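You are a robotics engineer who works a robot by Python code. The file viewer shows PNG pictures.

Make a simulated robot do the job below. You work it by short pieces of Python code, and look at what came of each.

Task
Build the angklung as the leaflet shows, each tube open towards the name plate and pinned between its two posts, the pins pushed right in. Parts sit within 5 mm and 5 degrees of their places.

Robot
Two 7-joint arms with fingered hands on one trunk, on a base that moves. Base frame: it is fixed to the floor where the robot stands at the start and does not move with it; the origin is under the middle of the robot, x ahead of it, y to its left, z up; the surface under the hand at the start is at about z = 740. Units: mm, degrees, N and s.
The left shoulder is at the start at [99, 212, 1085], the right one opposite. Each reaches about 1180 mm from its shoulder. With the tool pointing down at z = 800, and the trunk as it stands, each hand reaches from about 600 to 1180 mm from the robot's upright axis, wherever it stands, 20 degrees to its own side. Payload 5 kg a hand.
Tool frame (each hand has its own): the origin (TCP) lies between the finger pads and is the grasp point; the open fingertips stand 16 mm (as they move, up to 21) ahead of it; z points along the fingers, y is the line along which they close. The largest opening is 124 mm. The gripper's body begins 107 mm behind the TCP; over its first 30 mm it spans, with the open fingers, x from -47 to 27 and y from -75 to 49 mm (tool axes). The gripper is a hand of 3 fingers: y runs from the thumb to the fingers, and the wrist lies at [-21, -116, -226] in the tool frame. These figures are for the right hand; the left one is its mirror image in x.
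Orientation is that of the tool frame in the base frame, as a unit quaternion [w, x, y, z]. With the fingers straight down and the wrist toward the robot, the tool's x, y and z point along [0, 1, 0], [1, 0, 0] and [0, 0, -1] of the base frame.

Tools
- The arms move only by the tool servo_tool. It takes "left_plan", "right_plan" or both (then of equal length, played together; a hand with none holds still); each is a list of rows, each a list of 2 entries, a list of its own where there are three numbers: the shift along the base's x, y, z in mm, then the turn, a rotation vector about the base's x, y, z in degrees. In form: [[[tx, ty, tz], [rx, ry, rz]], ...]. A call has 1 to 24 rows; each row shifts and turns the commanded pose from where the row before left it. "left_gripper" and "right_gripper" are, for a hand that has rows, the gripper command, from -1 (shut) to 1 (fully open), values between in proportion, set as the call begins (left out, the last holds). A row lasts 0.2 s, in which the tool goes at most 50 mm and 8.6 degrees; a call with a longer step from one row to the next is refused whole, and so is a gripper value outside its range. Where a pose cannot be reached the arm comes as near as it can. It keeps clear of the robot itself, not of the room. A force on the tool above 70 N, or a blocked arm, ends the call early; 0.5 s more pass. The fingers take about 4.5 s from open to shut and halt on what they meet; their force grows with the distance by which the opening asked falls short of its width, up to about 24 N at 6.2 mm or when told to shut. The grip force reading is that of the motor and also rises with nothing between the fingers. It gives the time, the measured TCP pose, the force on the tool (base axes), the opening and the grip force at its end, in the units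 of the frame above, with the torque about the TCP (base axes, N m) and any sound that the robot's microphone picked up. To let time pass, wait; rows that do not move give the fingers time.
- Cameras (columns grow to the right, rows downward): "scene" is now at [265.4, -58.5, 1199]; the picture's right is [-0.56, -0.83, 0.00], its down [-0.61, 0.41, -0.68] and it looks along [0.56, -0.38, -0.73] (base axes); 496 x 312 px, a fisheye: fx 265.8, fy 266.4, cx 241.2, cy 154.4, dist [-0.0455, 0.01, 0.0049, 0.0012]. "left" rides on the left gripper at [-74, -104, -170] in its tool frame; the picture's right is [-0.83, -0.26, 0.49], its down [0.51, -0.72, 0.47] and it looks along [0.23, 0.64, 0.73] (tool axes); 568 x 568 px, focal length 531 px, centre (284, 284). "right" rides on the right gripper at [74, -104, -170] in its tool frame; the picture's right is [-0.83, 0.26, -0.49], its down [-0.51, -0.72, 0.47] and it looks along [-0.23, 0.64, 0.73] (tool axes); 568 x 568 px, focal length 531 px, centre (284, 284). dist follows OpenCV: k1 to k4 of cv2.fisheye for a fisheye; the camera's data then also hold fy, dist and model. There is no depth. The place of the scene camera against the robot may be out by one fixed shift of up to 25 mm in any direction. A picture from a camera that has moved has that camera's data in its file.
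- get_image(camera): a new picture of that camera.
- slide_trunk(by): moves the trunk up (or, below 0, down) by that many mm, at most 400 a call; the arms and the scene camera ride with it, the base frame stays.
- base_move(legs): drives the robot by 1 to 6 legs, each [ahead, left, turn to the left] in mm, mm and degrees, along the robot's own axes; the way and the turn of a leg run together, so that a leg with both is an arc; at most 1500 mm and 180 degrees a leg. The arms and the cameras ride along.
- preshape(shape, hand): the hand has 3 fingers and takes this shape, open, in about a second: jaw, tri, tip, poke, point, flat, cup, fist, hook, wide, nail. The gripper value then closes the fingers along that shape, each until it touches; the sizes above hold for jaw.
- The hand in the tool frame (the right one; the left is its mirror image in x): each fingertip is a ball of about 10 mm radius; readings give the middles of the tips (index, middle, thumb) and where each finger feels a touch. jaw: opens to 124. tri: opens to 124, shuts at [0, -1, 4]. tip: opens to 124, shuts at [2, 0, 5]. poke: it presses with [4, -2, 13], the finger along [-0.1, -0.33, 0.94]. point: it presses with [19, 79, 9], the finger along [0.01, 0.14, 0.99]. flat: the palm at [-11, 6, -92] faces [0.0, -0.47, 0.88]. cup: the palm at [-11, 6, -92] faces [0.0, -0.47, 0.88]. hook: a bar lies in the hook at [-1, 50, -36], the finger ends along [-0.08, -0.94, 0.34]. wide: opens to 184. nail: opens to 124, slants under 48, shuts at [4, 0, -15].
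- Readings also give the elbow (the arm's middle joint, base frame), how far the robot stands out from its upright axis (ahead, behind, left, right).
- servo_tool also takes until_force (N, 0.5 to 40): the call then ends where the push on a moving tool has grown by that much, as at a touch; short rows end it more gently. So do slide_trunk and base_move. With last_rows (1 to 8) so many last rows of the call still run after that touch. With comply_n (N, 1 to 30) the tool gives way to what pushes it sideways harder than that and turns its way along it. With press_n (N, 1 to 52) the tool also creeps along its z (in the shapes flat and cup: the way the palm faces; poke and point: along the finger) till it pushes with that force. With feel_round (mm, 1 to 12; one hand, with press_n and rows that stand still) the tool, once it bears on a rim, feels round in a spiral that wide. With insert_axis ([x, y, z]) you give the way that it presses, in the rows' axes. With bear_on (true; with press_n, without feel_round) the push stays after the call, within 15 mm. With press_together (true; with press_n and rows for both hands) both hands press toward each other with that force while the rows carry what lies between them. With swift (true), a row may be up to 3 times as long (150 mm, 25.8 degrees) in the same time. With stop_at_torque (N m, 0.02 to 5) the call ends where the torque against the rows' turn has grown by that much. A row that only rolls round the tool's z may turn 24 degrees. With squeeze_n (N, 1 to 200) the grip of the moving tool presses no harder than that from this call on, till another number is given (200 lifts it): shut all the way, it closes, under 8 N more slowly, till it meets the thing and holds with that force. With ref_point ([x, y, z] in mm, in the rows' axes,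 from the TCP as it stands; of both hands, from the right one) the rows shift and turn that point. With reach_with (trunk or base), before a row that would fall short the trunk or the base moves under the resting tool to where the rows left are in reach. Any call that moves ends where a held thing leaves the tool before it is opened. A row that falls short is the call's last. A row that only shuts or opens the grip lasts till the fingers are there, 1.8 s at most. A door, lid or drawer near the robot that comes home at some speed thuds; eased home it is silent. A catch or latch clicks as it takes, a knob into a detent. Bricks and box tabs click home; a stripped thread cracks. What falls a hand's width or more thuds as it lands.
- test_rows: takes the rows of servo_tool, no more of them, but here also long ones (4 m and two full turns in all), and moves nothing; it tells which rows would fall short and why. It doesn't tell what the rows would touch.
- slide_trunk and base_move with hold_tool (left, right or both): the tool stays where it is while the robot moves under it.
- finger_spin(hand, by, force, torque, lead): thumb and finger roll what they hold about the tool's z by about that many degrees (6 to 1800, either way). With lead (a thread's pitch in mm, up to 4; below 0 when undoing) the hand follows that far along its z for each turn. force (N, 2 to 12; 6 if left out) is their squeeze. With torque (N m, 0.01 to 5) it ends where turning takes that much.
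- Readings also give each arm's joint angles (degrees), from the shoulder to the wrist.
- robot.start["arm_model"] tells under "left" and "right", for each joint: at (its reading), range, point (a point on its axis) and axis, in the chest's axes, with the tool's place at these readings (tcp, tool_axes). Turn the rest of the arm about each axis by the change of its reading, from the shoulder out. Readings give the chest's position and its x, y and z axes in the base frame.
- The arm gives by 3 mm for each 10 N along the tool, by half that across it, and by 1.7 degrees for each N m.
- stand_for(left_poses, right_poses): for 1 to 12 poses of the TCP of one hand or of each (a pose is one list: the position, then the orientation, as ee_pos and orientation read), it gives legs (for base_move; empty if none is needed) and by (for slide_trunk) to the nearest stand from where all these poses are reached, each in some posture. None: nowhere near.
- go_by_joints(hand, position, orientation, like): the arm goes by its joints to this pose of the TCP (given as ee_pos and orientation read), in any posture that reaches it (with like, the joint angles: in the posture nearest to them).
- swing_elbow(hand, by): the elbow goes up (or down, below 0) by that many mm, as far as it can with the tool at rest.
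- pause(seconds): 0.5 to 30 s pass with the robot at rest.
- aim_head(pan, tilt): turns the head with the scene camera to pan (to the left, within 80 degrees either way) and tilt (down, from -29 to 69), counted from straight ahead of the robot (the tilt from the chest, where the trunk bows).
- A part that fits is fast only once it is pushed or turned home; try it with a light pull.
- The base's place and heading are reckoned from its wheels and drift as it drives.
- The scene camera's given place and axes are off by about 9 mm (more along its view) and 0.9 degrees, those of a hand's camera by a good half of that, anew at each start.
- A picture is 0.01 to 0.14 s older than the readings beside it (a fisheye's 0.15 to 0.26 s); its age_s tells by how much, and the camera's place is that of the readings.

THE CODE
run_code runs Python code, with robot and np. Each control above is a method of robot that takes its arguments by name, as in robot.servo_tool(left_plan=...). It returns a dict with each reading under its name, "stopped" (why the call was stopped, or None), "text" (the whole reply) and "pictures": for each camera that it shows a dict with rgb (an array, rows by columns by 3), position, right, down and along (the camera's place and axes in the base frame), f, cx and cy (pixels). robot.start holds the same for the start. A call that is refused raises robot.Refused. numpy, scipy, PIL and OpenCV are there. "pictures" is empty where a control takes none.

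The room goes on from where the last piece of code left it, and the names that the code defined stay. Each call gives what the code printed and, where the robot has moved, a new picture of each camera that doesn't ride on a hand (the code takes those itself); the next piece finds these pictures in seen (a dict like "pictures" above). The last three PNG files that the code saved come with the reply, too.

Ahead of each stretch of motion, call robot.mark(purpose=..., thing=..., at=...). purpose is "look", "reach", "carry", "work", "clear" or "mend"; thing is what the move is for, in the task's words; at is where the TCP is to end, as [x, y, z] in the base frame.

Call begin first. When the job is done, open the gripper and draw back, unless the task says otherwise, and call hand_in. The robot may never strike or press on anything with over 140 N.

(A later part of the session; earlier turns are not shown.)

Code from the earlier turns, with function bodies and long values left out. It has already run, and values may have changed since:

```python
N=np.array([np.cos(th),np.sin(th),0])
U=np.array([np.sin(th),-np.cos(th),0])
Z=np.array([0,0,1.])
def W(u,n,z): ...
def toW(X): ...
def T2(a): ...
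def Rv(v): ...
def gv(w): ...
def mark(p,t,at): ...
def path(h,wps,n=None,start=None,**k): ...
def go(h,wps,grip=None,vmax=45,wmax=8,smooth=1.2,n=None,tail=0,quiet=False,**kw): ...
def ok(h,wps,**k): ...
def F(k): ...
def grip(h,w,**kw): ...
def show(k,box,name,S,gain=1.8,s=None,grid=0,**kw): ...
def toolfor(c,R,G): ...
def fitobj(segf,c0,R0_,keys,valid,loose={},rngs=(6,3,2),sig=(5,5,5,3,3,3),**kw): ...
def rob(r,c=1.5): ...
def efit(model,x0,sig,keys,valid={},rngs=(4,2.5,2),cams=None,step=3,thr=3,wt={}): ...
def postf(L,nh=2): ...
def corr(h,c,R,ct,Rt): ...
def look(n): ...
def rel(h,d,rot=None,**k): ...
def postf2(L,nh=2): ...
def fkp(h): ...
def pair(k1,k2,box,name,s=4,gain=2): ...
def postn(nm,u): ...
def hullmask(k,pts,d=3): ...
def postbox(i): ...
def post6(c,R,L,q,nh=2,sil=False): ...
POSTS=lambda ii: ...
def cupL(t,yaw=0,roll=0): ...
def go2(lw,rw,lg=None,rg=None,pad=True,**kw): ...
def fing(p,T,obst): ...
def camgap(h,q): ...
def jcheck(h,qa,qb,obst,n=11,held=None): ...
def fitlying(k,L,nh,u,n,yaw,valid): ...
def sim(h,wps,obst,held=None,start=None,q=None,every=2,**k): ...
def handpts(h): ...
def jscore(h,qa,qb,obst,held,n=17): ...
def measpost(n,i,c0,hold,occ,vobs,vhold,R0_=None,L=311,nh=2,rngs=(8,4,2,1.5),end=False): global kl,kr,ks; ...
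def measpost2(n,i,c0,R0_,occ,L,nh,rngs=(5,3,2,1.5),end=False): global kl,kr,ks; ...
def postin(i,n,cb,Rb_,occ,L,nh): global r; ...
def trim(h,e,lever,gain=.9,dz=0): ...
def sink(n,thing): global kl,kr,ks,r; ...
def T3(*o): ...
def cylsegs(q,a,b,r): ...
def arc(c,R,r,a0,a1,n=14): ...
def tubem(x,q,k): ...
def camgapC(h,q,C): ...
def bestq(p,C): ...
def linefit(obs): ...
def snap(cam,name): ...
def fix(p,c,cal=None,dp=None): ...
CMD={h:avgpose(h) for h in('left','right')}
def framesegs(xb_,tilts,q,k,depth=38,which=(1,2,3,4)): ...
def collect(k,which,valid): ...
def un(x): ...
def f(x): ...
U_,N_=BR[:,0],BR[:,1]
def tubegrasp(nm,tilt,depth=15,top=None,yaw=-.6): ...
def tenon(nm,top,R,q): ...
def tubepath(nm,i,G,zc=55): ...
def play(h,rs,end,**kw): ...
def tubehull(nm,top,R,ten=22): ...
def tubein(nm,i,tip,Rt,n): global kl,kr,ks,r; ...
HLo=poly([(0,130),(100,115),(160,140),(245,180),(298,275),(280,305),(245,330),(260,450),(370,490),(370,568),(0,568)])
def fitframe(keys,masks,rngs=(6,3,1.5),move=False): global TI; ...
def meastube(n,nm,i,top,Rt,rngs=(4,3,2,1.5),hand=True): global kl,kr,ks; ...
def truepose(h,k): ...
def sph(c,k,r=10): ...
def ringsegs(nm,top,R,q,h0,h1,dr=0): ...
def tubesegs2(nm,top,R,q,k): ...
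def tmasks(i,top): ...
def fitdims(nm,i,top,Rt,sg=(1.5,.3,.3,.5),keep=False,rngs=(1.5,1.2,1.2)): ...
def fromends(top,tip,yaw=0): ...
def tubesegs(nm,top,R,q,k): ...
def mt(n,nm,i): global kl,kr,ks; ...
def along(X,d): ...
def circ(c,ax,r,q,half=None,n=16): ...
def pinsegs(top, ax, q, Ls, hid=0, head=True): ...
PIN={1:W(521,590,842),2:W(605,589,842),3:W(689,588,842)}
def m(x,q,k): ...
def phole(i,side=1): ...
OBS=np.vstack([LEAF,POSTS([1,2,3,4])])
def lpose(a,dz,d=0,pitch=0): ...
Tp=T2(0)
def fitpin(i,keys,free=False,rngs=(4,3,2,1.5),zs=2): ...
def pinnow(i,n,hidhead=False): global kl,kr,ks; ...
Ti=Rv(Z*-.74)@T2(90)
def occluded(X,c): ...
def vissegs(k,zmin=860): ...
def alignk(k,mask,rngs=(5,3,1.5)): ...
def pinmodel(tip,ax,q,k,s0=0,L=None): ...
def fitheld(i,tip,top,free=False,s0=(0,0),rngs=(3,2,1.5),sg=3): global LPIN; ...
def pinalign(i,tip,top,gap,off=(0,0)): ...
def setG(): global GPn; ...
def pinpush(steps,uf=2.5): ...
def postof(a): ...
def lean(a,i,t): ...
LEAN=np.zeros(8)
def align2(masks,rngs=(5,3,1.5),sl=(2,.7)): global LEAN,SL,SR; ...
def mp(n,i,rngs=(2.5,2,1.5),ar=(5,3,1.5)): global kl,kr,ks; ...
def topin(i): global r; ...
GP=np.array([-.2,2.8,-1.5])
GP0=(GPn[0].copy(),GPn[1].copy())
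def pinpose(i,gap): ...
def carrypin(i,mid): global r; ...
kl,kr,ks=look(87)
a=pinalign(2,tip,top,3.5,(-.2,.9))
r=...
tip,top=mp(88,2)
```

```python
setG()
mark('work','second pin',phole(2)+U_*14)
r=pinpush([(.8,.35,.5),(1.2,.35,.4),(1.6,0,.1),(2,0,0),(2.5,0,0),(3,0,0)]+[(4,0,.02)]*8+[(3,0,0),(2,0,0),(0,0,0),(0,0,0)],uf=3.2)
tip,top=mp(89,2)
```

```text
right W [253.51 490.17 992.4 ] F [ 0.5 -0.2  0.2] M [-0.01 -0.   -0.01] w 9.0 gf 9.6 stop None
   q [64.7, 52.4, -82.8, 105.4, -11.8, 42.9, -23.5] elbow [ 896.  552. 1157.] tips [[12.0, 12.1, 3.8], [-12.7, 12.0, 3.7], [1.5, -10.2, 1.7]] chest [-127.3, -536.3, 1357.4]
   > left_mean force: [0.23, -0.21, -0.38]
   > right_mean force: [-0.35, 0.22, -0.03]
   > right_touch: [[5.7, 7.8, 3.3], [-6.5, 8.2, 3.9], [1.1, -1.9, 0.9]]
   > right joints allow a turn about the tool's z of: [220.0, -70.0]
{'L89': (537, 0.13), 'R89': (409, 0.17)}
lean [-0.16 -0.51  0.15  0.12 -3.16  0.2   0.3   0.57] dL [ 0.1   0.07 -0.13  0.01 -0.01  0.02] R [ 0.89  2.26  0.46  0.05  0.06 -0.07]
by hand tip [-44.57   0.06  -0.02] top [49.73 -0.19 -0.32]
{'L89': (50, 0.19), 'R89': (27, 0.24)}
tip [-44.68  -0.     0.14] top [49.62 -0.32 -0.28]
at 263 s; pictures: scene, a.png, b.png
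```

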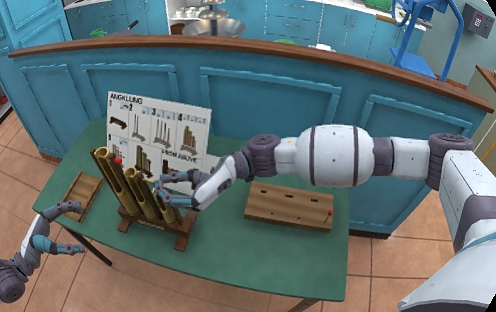

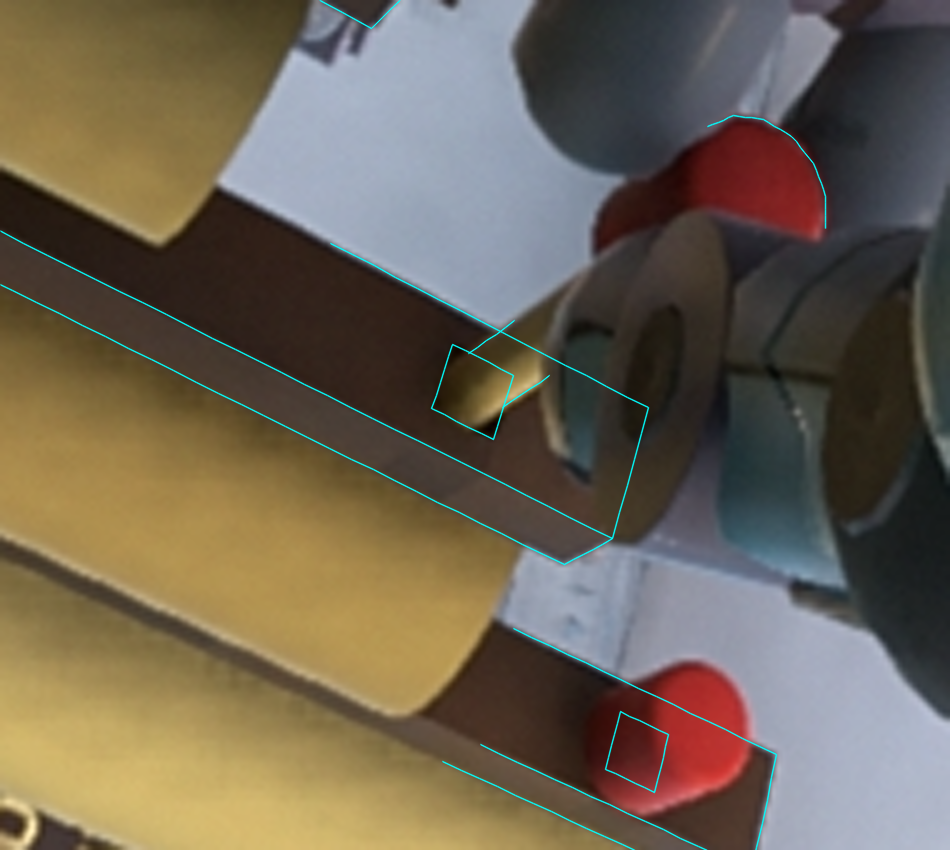

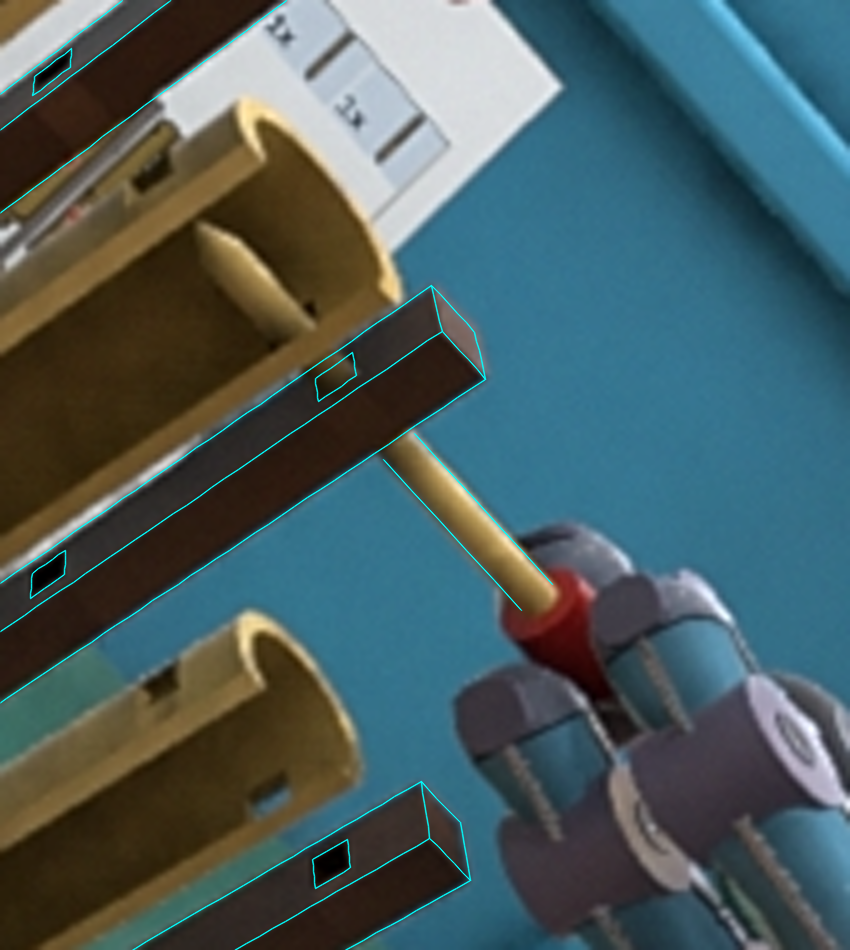

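```python
r=pinpush([(1.5,0,.05),(2.5,0,.05)]+[(3.2,0,.01)]*9+[(2.5,0,0),(1.8,0,0),(1.2,0,0),(.7,0,0),(0,0,0),(0,0,0),(0,0,0)],uf=3.2)
tip,top=mp(90,2)
show(kl,(350,130,540,400),'c.png',[],gain=1.8,s=4)
```

```text
right W [215.74 491.3  993.2 ] F [-0.5 -0.8  3.6] M [-0.01  0.04 -0.01] w 9.0 gf 9.9 stop None
   q [66.8, 48.1, -84.0, 102.5, -11.4, 41.5, -22.9] elbow [ 861.  567. 1148.] tips [[12.0, 12.1, 3.8], [-13.4, 12.7, 3.6], [0.2, -11.4, 1.8]] chest [-127.2, -536.3, 1357.2]
   > left_mean force: [-0.09, -0.14, -0.16]
   > right_mean force: [0.1, 0.06, 2.51]
   > right_touch: [[6.2, 9.1, 4.0], [-6.4, 8.1, 5.2], [0.0, -2.6, 1.7]]
   > right joints allow a turn about the tool's z of: [210.0, -70.0]
{'L90': (485, 0.14), 'R90': (505, 0.16)}
lean [-0.05 -0.47 -0.24  0.43 -3.25  0.31  0.99  1.41] dL [-0.01  0.03 -0.18  0.02 -0.01  0.  ] R [ 1.84  2.08 -0.04 -0.07  0.05 -0.04]
by hand tip [-82.97   0.54  -0.36] top [11.33  0.25 -0.54]
{'L90': (0, None), 'R90': (16, 0.23)}
tip [-83.04   0.44  -0.26] top [11.26  0.2  -0.18]
at 267 s; pictures: scene, a.png, b.png, c.png
```

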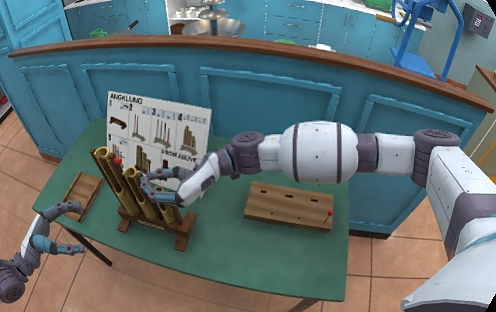

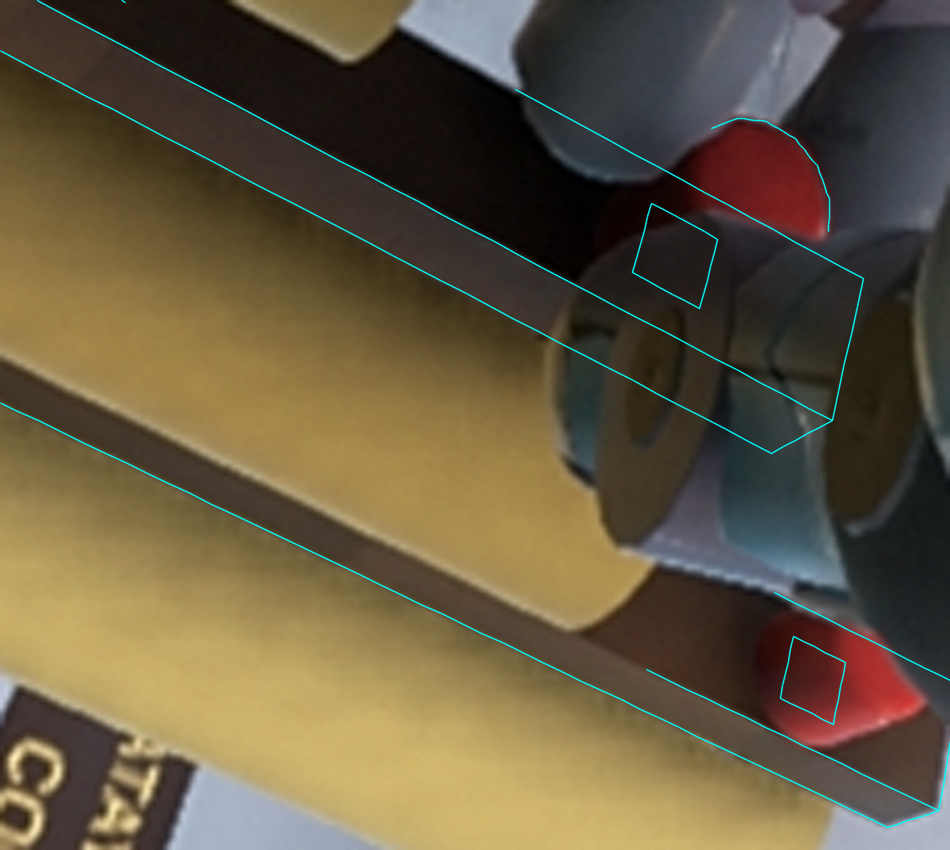

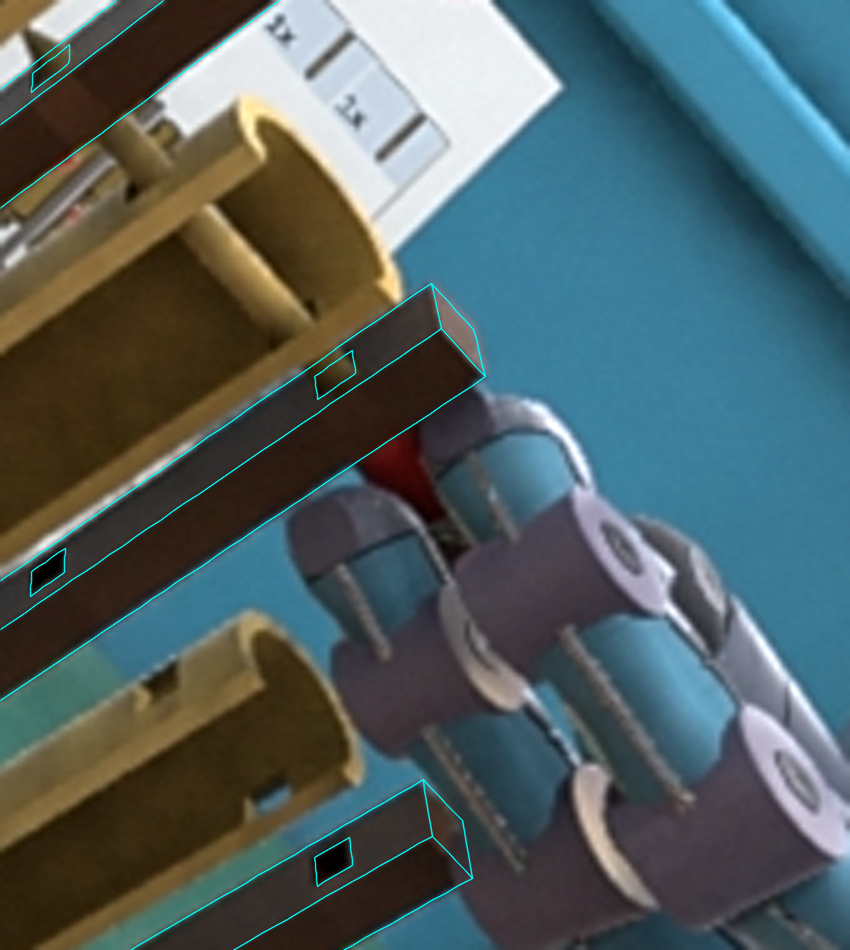

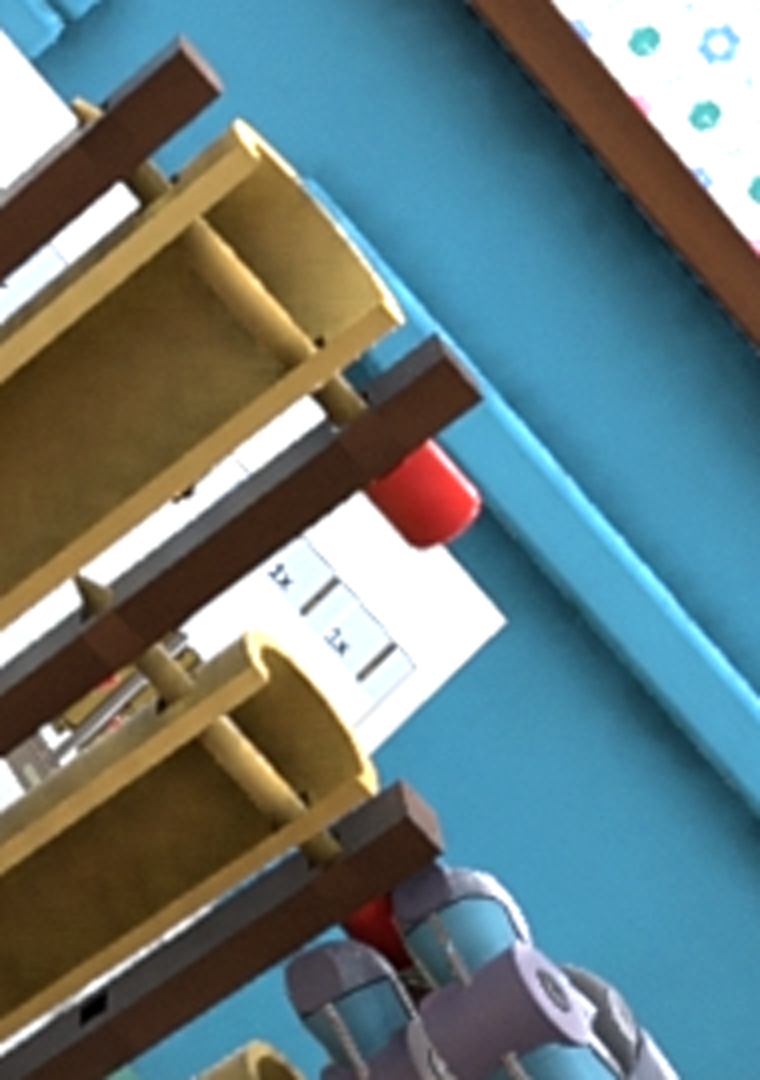

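```python
r=pinpush([(-.1,-.1,.6),(-.7,-.1,.2),(-.9,0,0),(-.6,0,0),(0,0,0),(0,0,0)],uf=5)
LEAN[:]=0
tip,top=mp(91,2)
show(kl,(350,130,540,400),'c.png',[],gain=1.8,s=4)
```

```text
right W [216.92 490.08 994.  ] F [ 0.9  0.6 -0.1] M [-0.04 -0.01 -0.04] w 9.0 gf 9.8 stop None
   q [66.8, 48.3, -83.9, 102.7, -11.4, 41.5, -22.8] elbow [ 863.  563. 1149.] tips [[12.0, 12.1, 3.8], [-13.2, 12.6, 4.2], [0.2, -11.4, 1.8]] chest [-127.1, -536.2, 1357.1]
   > left_mean force: [-0.25, -0.43, 0.36]
   > right_mean force: [-0.36, -0.34, 0.28]
   > right_touch: [[5.6, 7.5, 3.2], [-6.8, 8.7, 4.0], [0.4, -2.4, 2.0]]
   > right joints allow a turn about the tool's z of: [210.0, -70.0]
{'L91': (497, 0.14), 'R91': (509, 0.17)}
lean [-0.03 -0.07  0.23  0.46 -1.42  0.42  0.91  1.11] dL [ 0.04  0.1  -0.06  0.02 -0.02  0.  ] R [ 0.69  1.8   0.06 -0.04  0.02 -0.07]
by hand tip [-81.26   0.73  -0.2 ] top [13.04  0.4  -0.31]
{'L91': (0, None), 'R91': (16, 0.22)}
tip [-81.4    0.57  -0.15] top [12.89  0.3  -0.07]
at 268 s; pictures: scene, a.png, b.png, c.png
```

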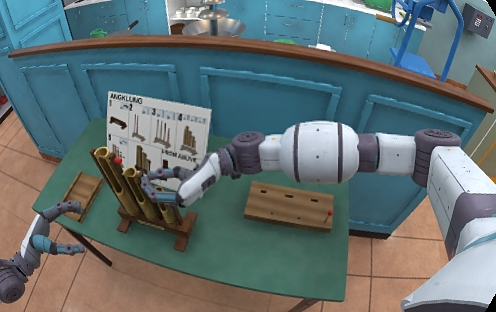

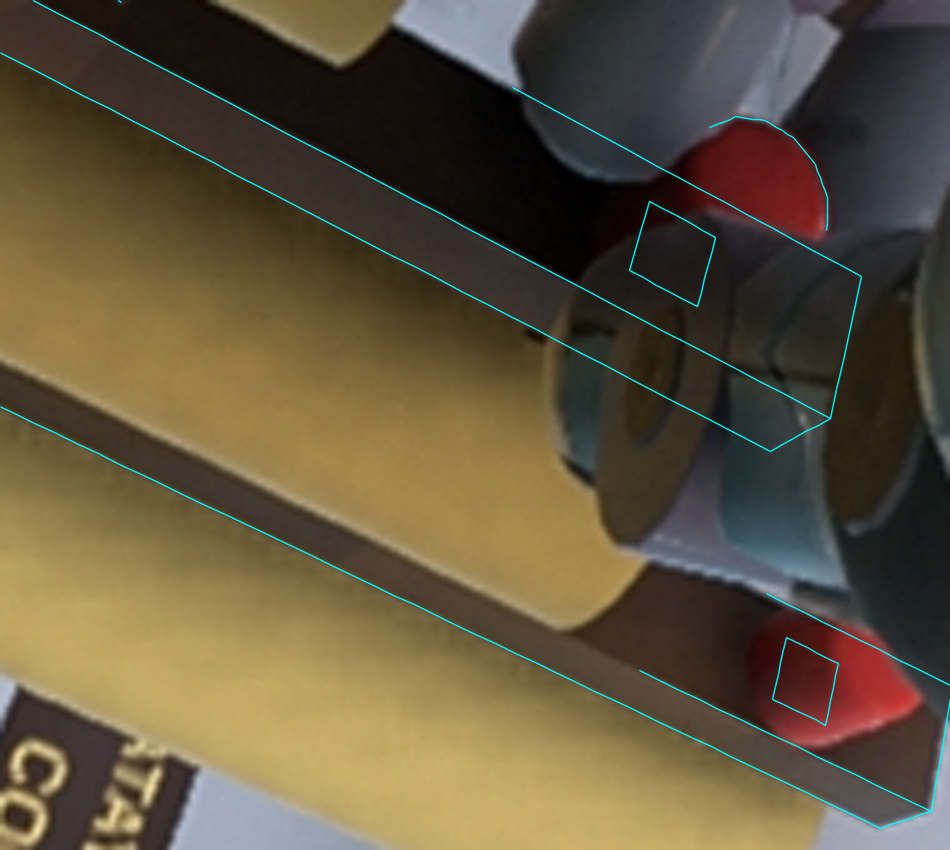

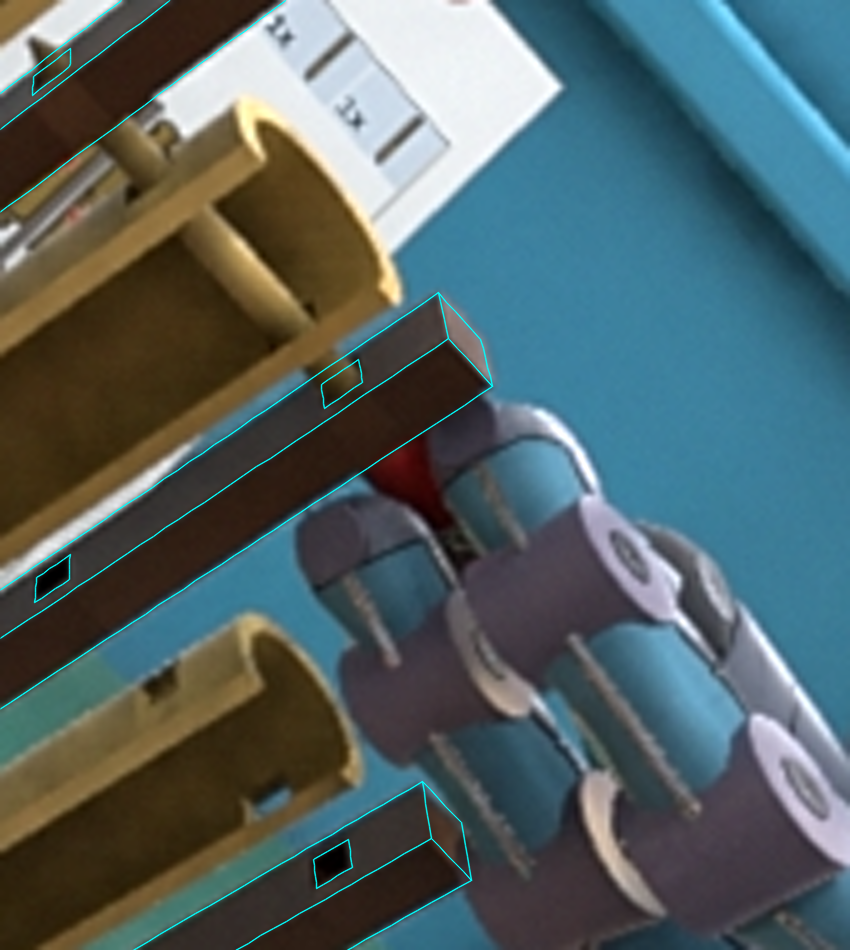

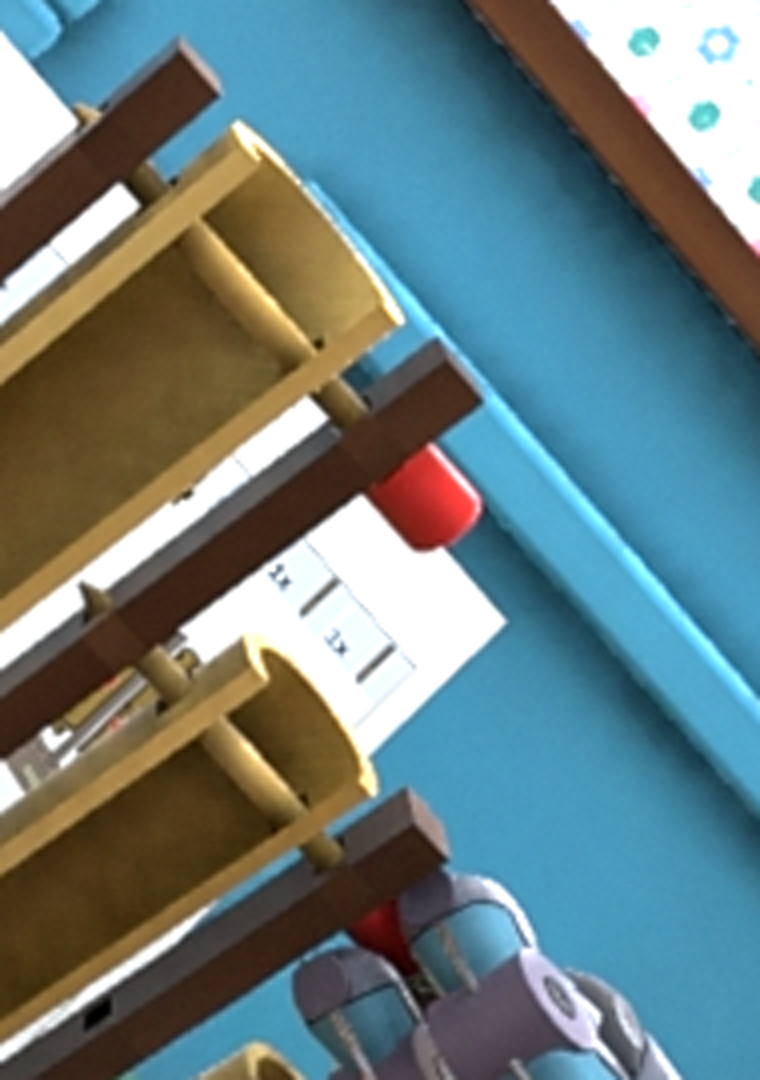

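```python
GP0=(GPn[0].copy(),GPn[1].copy())
PIN[3]=W(694.3,590.7,841.8)
p,T=CMD['right']
wps=[(p+U_*90+Z*6,Rv(-N*8)@T),(PIN[3]+Z*75-U*25-N*8,T2(8)),(PIN[3],Tp),(PIN[3]+Z*65,Tp),(W(570,535,940),T2(65)),pinpose(3,95),pinpose(3,-84)]
sim('right',wps,OBS,every=4)
topin(3)
e=pinnow(3,92)
show(kl,(350,130,540,420),'c.png',[],gain=1.8,s=4)
```

```text
0 [216. 491. 995.] [ 67.  48. -84. 103. -11.  41. -23.] e 0 el [ 862.  563. 1149.] arm 33 fing -11 cam 129
4 [360. 503. 989.] [ 79.  65. -96. 114. -22.  42.  -2.] e 0 el [ 969.  550. 1252.] arm 163 fing 71 cam 119
8 [517. 544. 952.] [  96.   74. -110.  115.  -46.   57.   32.] e 0 el [1023.  523. 1320.] arm 285 fing 228 cam 89
12 [668. 583. 909.] [ 102.   75. -116.  110.  -62.   77.   52.] e 0 el [1031.  518. 1333.] arm 360 fing 362 cam 55
16 [681. 585. 910.] [ 103.   76. -117.  109.  -63.   78.   52.] e 0 el [1036.  513. 1334.] arm 368 fing 375 cam 54
20 [620. 558. 927.] [  97.   83. -114.  112.  -45.   63.   22.] e 0 el [1078.  472. 1328.] arm 384 fing 327 cam 94
24 [545. 525. 940.] [  86.   80. -113.  111.  -15.   57.  -21.] e 0 el [1065.  484. 1305.] arm 337 fing 253 cam 128
28 [386. 489. 939.] [  76.   63. -108.  106.    4.   52.  -46.] e 0 el [ 959.  550. 1230.] arm 186 fing 91 cam 139
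31 [278. 490. 939.] [  77.   52. -106.  101.    7.   46.  -44.] e 0 el [ 875.  580. 1200.] arm 78 fing -16 cam 137
right W [216.92 490.08 994.  ] F [-0.1 -0.5 -0.3] M [-0.02  0.    0.02] w 29.6 gf 0.0 stop None
   q [66.8, 48.3, -84.0, 102.7, -11.4, 41.5, -22.8] elbow [ 862.  564. 1150.] tips [[11.2, 23.5, 4.9], [-12.5, 24.9, 5.4], [-0.2, -25.1, 2.8]] chest [-127.0, -536.2, 1357.1]
   > left_mean force: [0.05, -0.09, -0.01]
   > right_mean force: [0.12, 0.01, 0.22]
   > right joints allow a turn about the tool's z of: [210.0, -70.0]
right W [696.19 589.12 876.4 ] F [0.3 1.2 0.3] M [0.02 0.02 0.01] w 29.2 gf 0.1 stop None
   q [98.6, 72.9, -116.1, 106.4, -66.3, 79.2, 55.7] elbow [1016.  528. 1322.] tips [[11.2, 23.5, 4.9], [-12.8, 25.0, 4.8], [-0.2, -25.1, 2.8]] chest [-126.4, -535.2, 1355.6]
   > right joints allow a turn about the tool's z of: [100.0, -180.0]
   by cam [697.03 589.27 875.11] err [ 2.73 -3.43 -1.69] [-0.15 -0.04 -0.11]
{'R92': (124, 0.22)}
pin [693.99 591.19 842.53] in tool [-3.07 -2.   32.58]
at 274 s; pictures: scene, a.png, c.png
```

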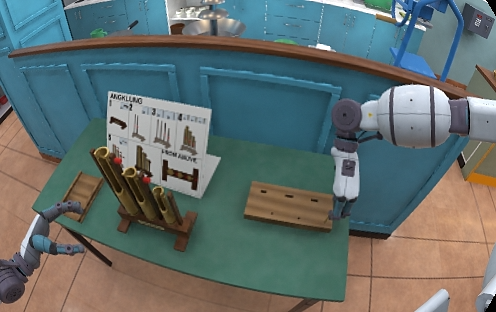

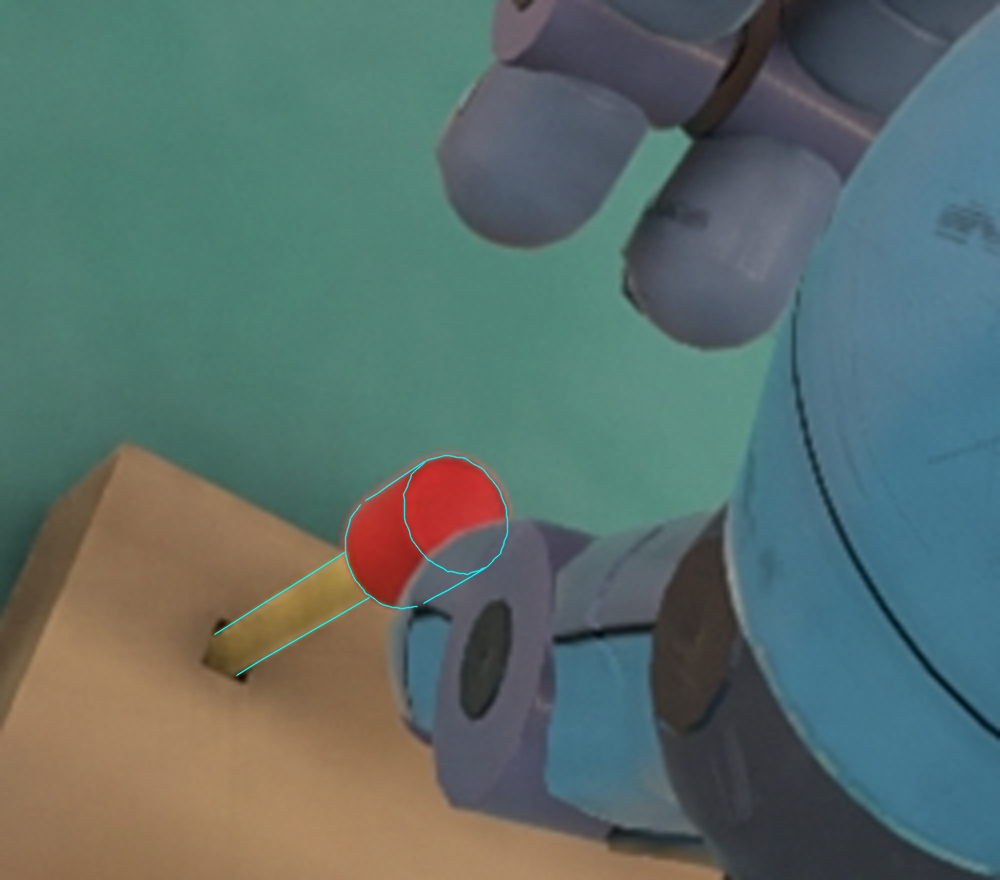

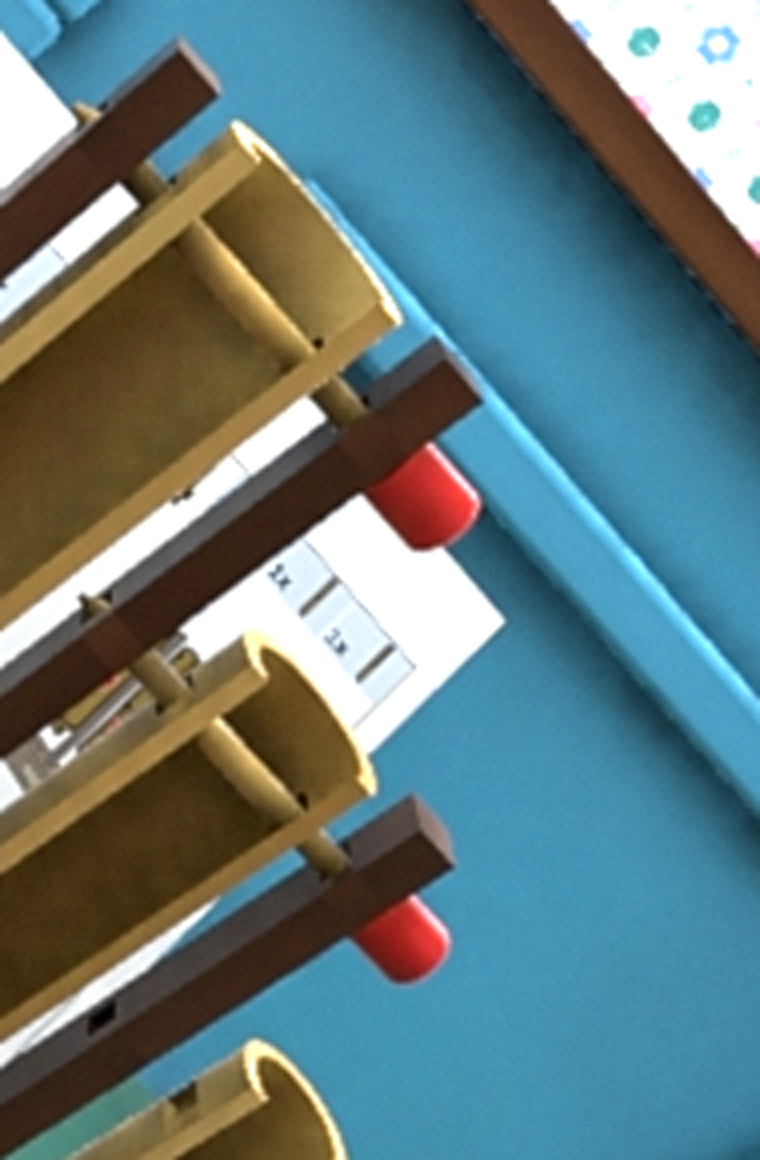

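```python
PIN[3]=W(693.9,590.8,841.9)
g=(PIN[3]-Tp@GP-U*1.8+N*1.8,Tp)
if ok('right',[g]):
    r=go('right',[g],vmax=12,smooth=.8,tail=1,until_force=5,grip=gv(24))
    e=pinnow(3,93)
```

```text
right W [693.64 596.19 837.8 ] F [-0.2 -0.6  0.8] M [ 0.01 -0.01  0.  ] w 22.5 gf 0.1 stop None
   q [95.1, 70.3, -116.3, 102.8, -66.6, 76.3, 53.6] elbow [ 996.  541. 1308.] tips [[12.5, 21.6, 4.9], [-12.4, 22.0, 4.8], [-0.2, -22.4, 3.6]] chest [-126.4, -535.2, 1355.5]
   > right joints allow a turn about the tool's z of: [100.0, -170.0]
   by cam [693.88 592.86 836.85] err [ 1.58 -2.54 -3.55] [-0.23 -0.12 -0.11]
{'R93': (202, 0.23)}
pin [694.06 590.18 843.11] in tool [ 0.2   2.71 -6.24]
at 276 s; pictures: scene, a.png
```

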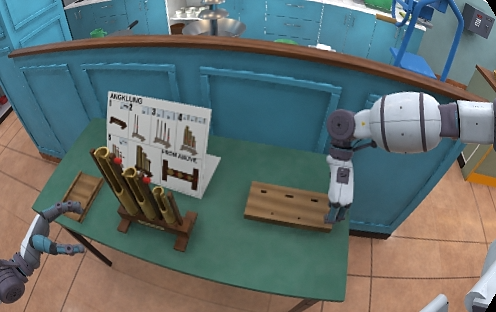

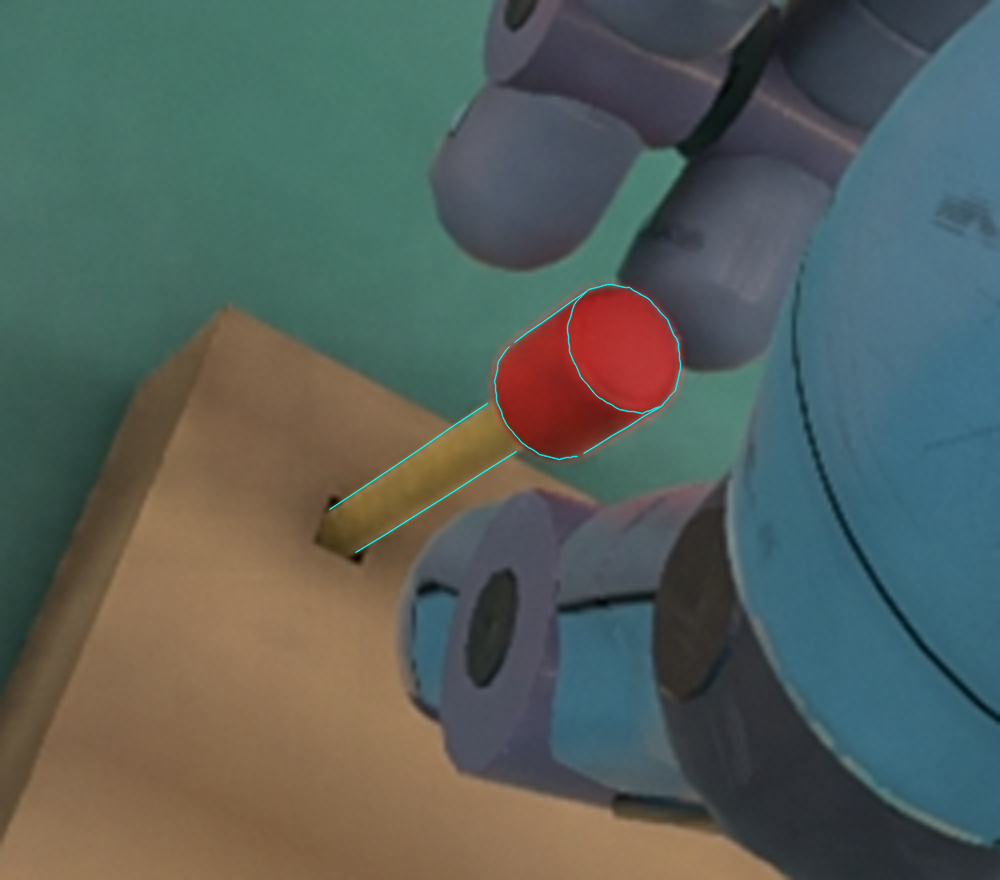

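```python
r=rel('right',Z*3.0-N*.2,grip=gv(17),vmax=3.1,smooth=0,tail=2)
e=pinnow(3,94)
```

```text
right W [694.49 596.12 841.5 ] F [-0.2 -0.8 -1. ] M [ 0.04 -0.01  0.01] w 17.0 gf 0.0 stop None
   q [95.3, 70.6, -116.2, 103.1, -66.7, 76.6, 53.7] elbow [1005.  540. 1307.] tips [[12.3, 18.2, 5.7], [-13.1, 19.1, 4.6], [0.1, -19.9, 3.8]] chest [-126.4, -535.3, 1355.5]
   > left_mean force: [0.64, 0.36, 0.1]
   > right_mean force: [0.1, -0.38, 0.09]
   > right joints allow a turn about the tool's z of: [100.0, -170.0]
   by cam [696.14 593.89 840.45] err [ 3.84 -1.31 -2.95] [-0.18 -0.13 -0.13]
{'R94': (190, 0.2)}
pin [695.45 590.71 843.  ] in tool [-0.68  3.18 -2.54]
at 277 s; pictures: scene, a.png
```

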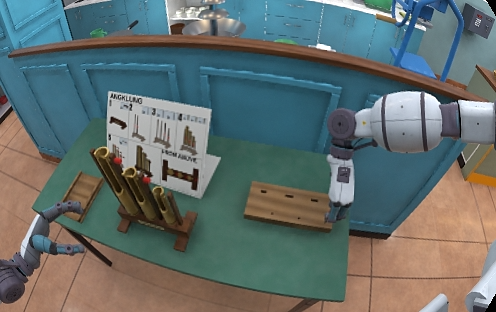

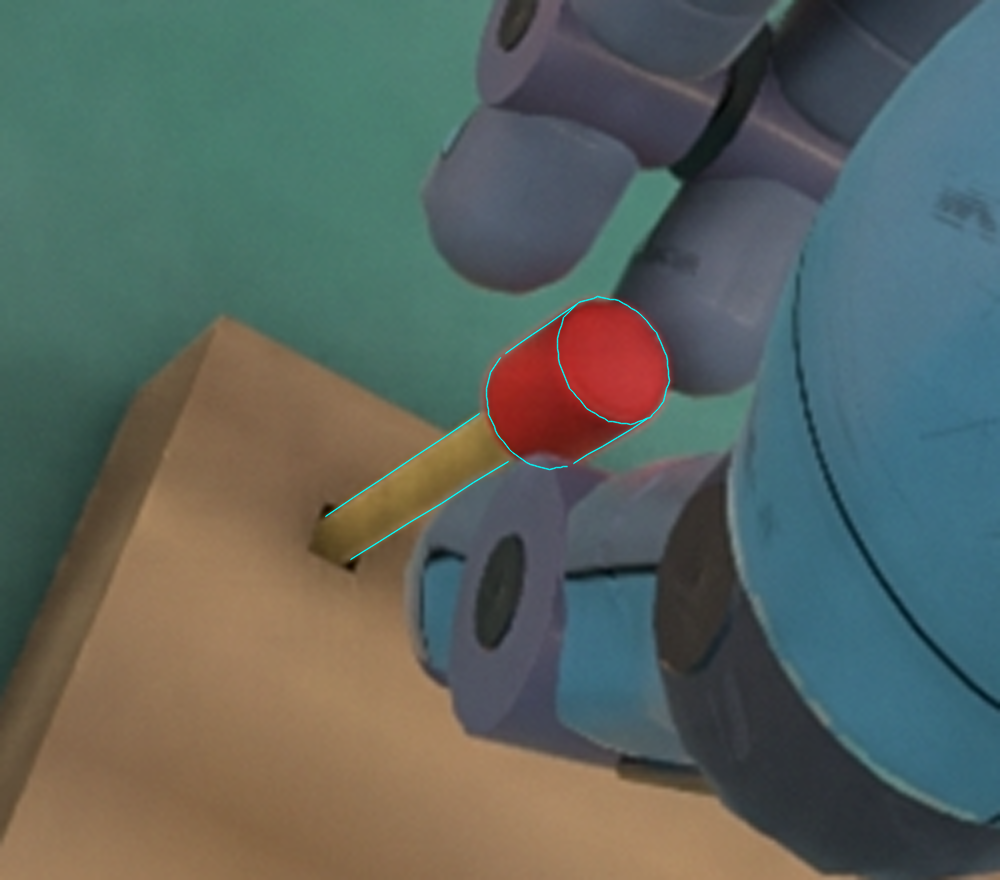

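```python
r=grip('right',12)
carrypin(3,W(575,535,945))
LEAN[:]=0
kl,kr,ks=look(95);alignk(kl,HLo&hullmask(kl,[phole(3)+U_*a+N_*b+Z*c for a in(10,150) for b in(-30,30) for c in(-28,28)],3));QL=F(kl)
tip,top=mp(None,3,rngs=(6,4,2.5,1.5))
```

```text
right W [694.37 596.19 841.6 ] F [-0.8 -0.8  0.9] M [-0.03  0.01  0.02] w 12.3 gf 0.1 stop None
   q [95.3, 70.6, -116.2, 103.0, -66.7, 76.7, 53.7] elbow [1005.  540. 1307.] tips [[11.6, 14.5, 4.3], [-12.5, 14.3, 5.1], [1.3, -11.4, 2.0]] chest [-126.3, -535.2, 1355.5]
   > left_mean force: [0.01, 0.29, -0.03]
   > right_mean force: [-0.11, 0.0, 0.01]
   > right_touch: [[5.4, 9.7, 3.5], [-6.1, 8.8, 3.7], [0.5, -1.9, 1.4]]
   > right joints allow a turn about the tool's z of: [100.0, -170.0]
right W [694.27 596.16 841.6 ] F [-0.7 -0.8  0.5] M [ 0.01  0.03 -0.02] w 8.7 gf 9.8 stop None
   q [95.3, 70.6, -116.2, 103.0, -66.6, 76.7, 53.7] elbow [1005.  540. 1307.] tips [[11.8, 13.3, 3.7], [-11.6, 13.2, 3.7], [1.4, -10.5, 2.4]] chest [-126.3, -535.2, 1355.5]
   > left_mean force: [-0.06, -0.13, -0.08]
   > right_mean force: [-0.07, 0.06, -0.03]
   > right_touch: [[6.0, 8.3, 4.3], [-5.8, 8.8, 6.1], [-0.1, -2.4, 1.7]]
   > right joints allow a turn about the tool's z of: [100.0, -170.0]
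[array([692., 595., 748.]), array([678., 594., 807.]), array([626., 580., 828.]), array([574., 564., 850.]), array([525., 548., 878.]), array([474., 530., 908.]), array([392., 499., 929.]), array([309., 487., 938.])]
right W [692.73 594.26 878.4 ] F [0.2 0.7 0.7] M [0.03 0.02 0.02] w 7.9 gf 9.8 stop None
   q [98.6, 72.5, -115.8, 105.7, -66.0, 79.6, 55.6] elbow [1015.  532. 1325.] tips [[11.7, 11.7, 3.3], [-11.6, 13.2, 3.7], [1.4, -10.5, 2.4]] chest [-126.8, -535.7, 1356.9]
   > right_touch: [[6.1, 7.3, 4.0], [-5.8, 8.5, 5.4], [1.0, -2.7, 3.6]]
   > right joints allow a turn about the tool's z of: [100.0, -240.0]
   by cam [693.77 594.86 877.97] err [ 1.47 -0.34 -1.43] [-0.19 -0.13 -0.2 ]
right W [385.74 489.8  938.3 ] F [-0.7  0.6 -0.1] M [-0.01  0.01 -0.01] w 7.8 gf 10.0 stop None
   q [75.7, 62.8, -106.6, 106.3, 3.0, 51.9, -44.5] elbow [ 956.  551. 1226.] tips [[12.4, 12.0, 3.9], [-11.6, 13.2, 3.7], [0.5, -9.5, 1.4]] chest [-126.6, -536.0, 1356.5]
   > right_touch: [[5.6, 7.4, 4.0], [-6.0, 8.7, 4.1], [-0.1, -2.3, 2.4]]
   > right joints allow a turn about the tool's z of: [360.0, -80.0]
   by cam [386.64 488.36 938.93] err [ 2.47 -0.2   0.06] [ 0.18 -0.55  0.28]
{'L95': (742, 0.14)}
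L95 [ 0.7   2.65  0.01  0.08  0.2  -0.14]
{'L95': (600, 0.13), 'R95': (234, 0.11)}
lean [-0.07 -0.08 -0.01  0.22  0.18  0.2  -0.28 -0.15] dL [-0.04  0.1   0.02 -0.01 -0.01 -0.  ] R [ 1.99  2.78 -2.04  0.17  0.03 -0.08]
by hand tip [21.29  0.95 -2.05] top [115.58   1.28  -1.39]
{'L95': (58, 0.08), 'R95': (77, 0.33)}
tip [18.81 -1.89 -0.29] top [113.09  -0.15  -0.77]
at 285 s; pictures: scene, a.png, b.png
```

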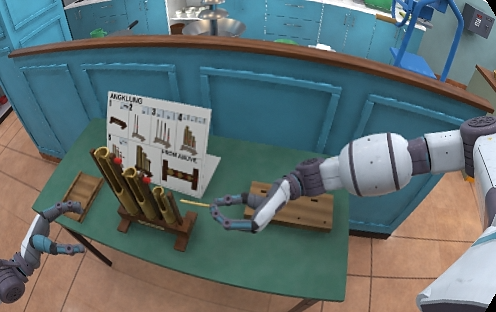

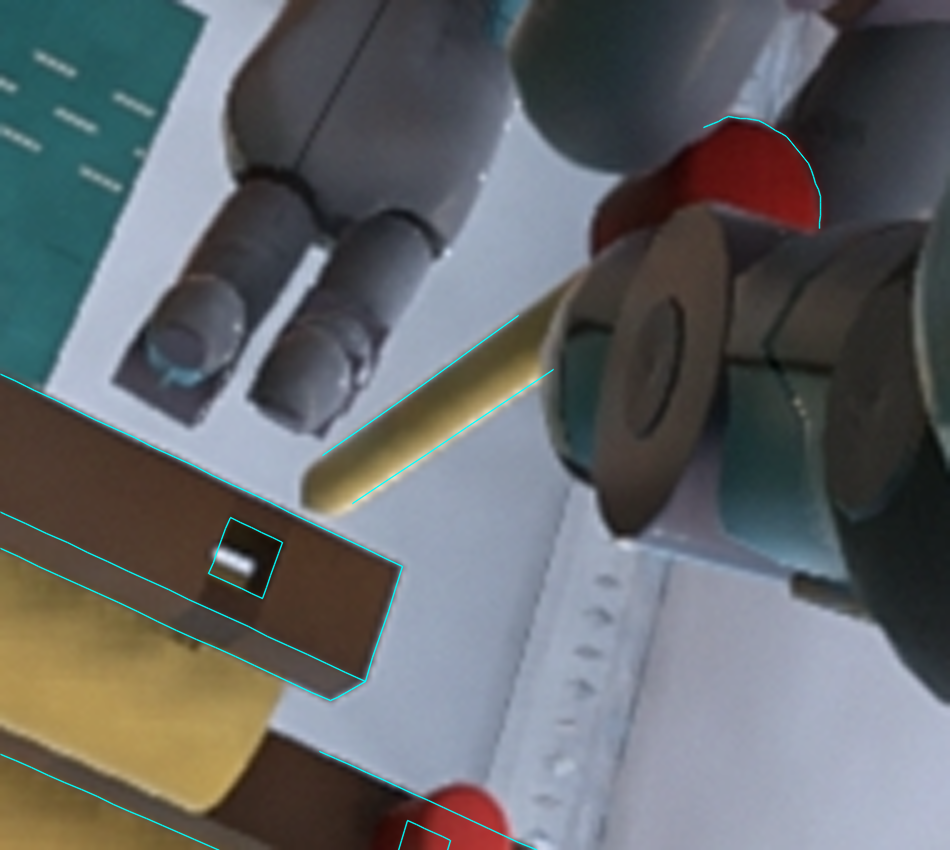

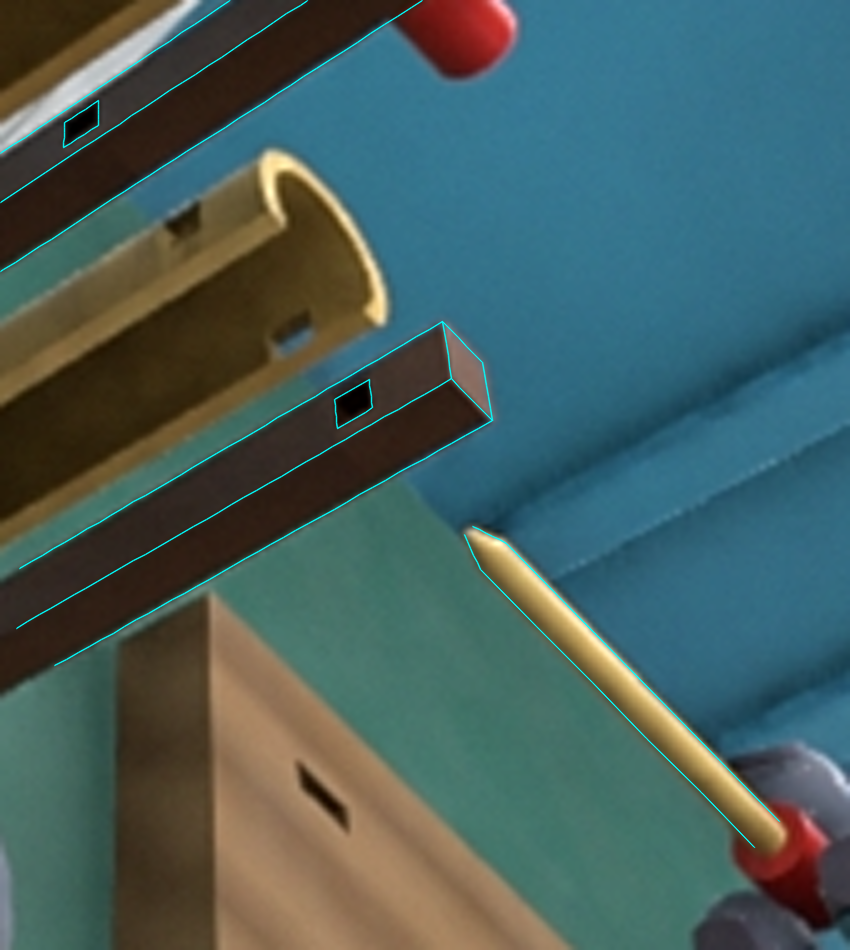

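```python
setG()
a=pinalign(3,tip+N_*.4,top+N_*.2,3.5,(0,.7))
if ok('right',[a]):
    r=go('right',[a],vmax=5,wmax=1,smooth=.6,tail=1,until_force=3.5)
tip,top=mp(96,3)
```

```text
right W [370.75 488.73 939.1 ] F [ 0.2 -0.9  0.3] M [-0.   -0.03 -0.01] w 8.0 gf 10.0 stop None
   q [75.2, 61.8, -105.7, 106.7, 3.8, 49.7, -44.5] elbow [ 952.  553. 1224.] tips [[12.4, 12.0, 3.9], [-11.6, 13.2, 3.7], [0.5, -9.5, 1.4]] chest [-126.4, -535.7, 1356.5]
   > right_touch: [[6.0, 8.5, 3.9], [-6.5, 9.6, 3.6], [-0.5, -1.8, 3.1]]
   > right joints allow a turn about the tool's z of: [240.0, -230.0]
   by cam [371.19 488.47 940.62] err [ 2.24 -0.19  0.27] [ 0.07 -0.13  0.25]
{'L96': (595, 0.13), 'R96': (227, 0.2)}
lean [ 0.   -0.09  0.75  2.51 -1.02 -2.15  0.44  1.08] dL [ 0.03  0.1  -0.12 -0.01 -0.01  0.03] R [-1.19  1.21 -1.52 -0.06  0.09 -0.45]
by hand tip [ 4.65 -1.22  1.02] top [98.95 -1.67  0.72]
{'L96': (62, 0.1), 'R96': (79, 0.36)}
tip [5.97 0.44 1.12] top [100.25  -1.16  -0.01]
at 286 s; pictures: scene, a.png, b.png
```

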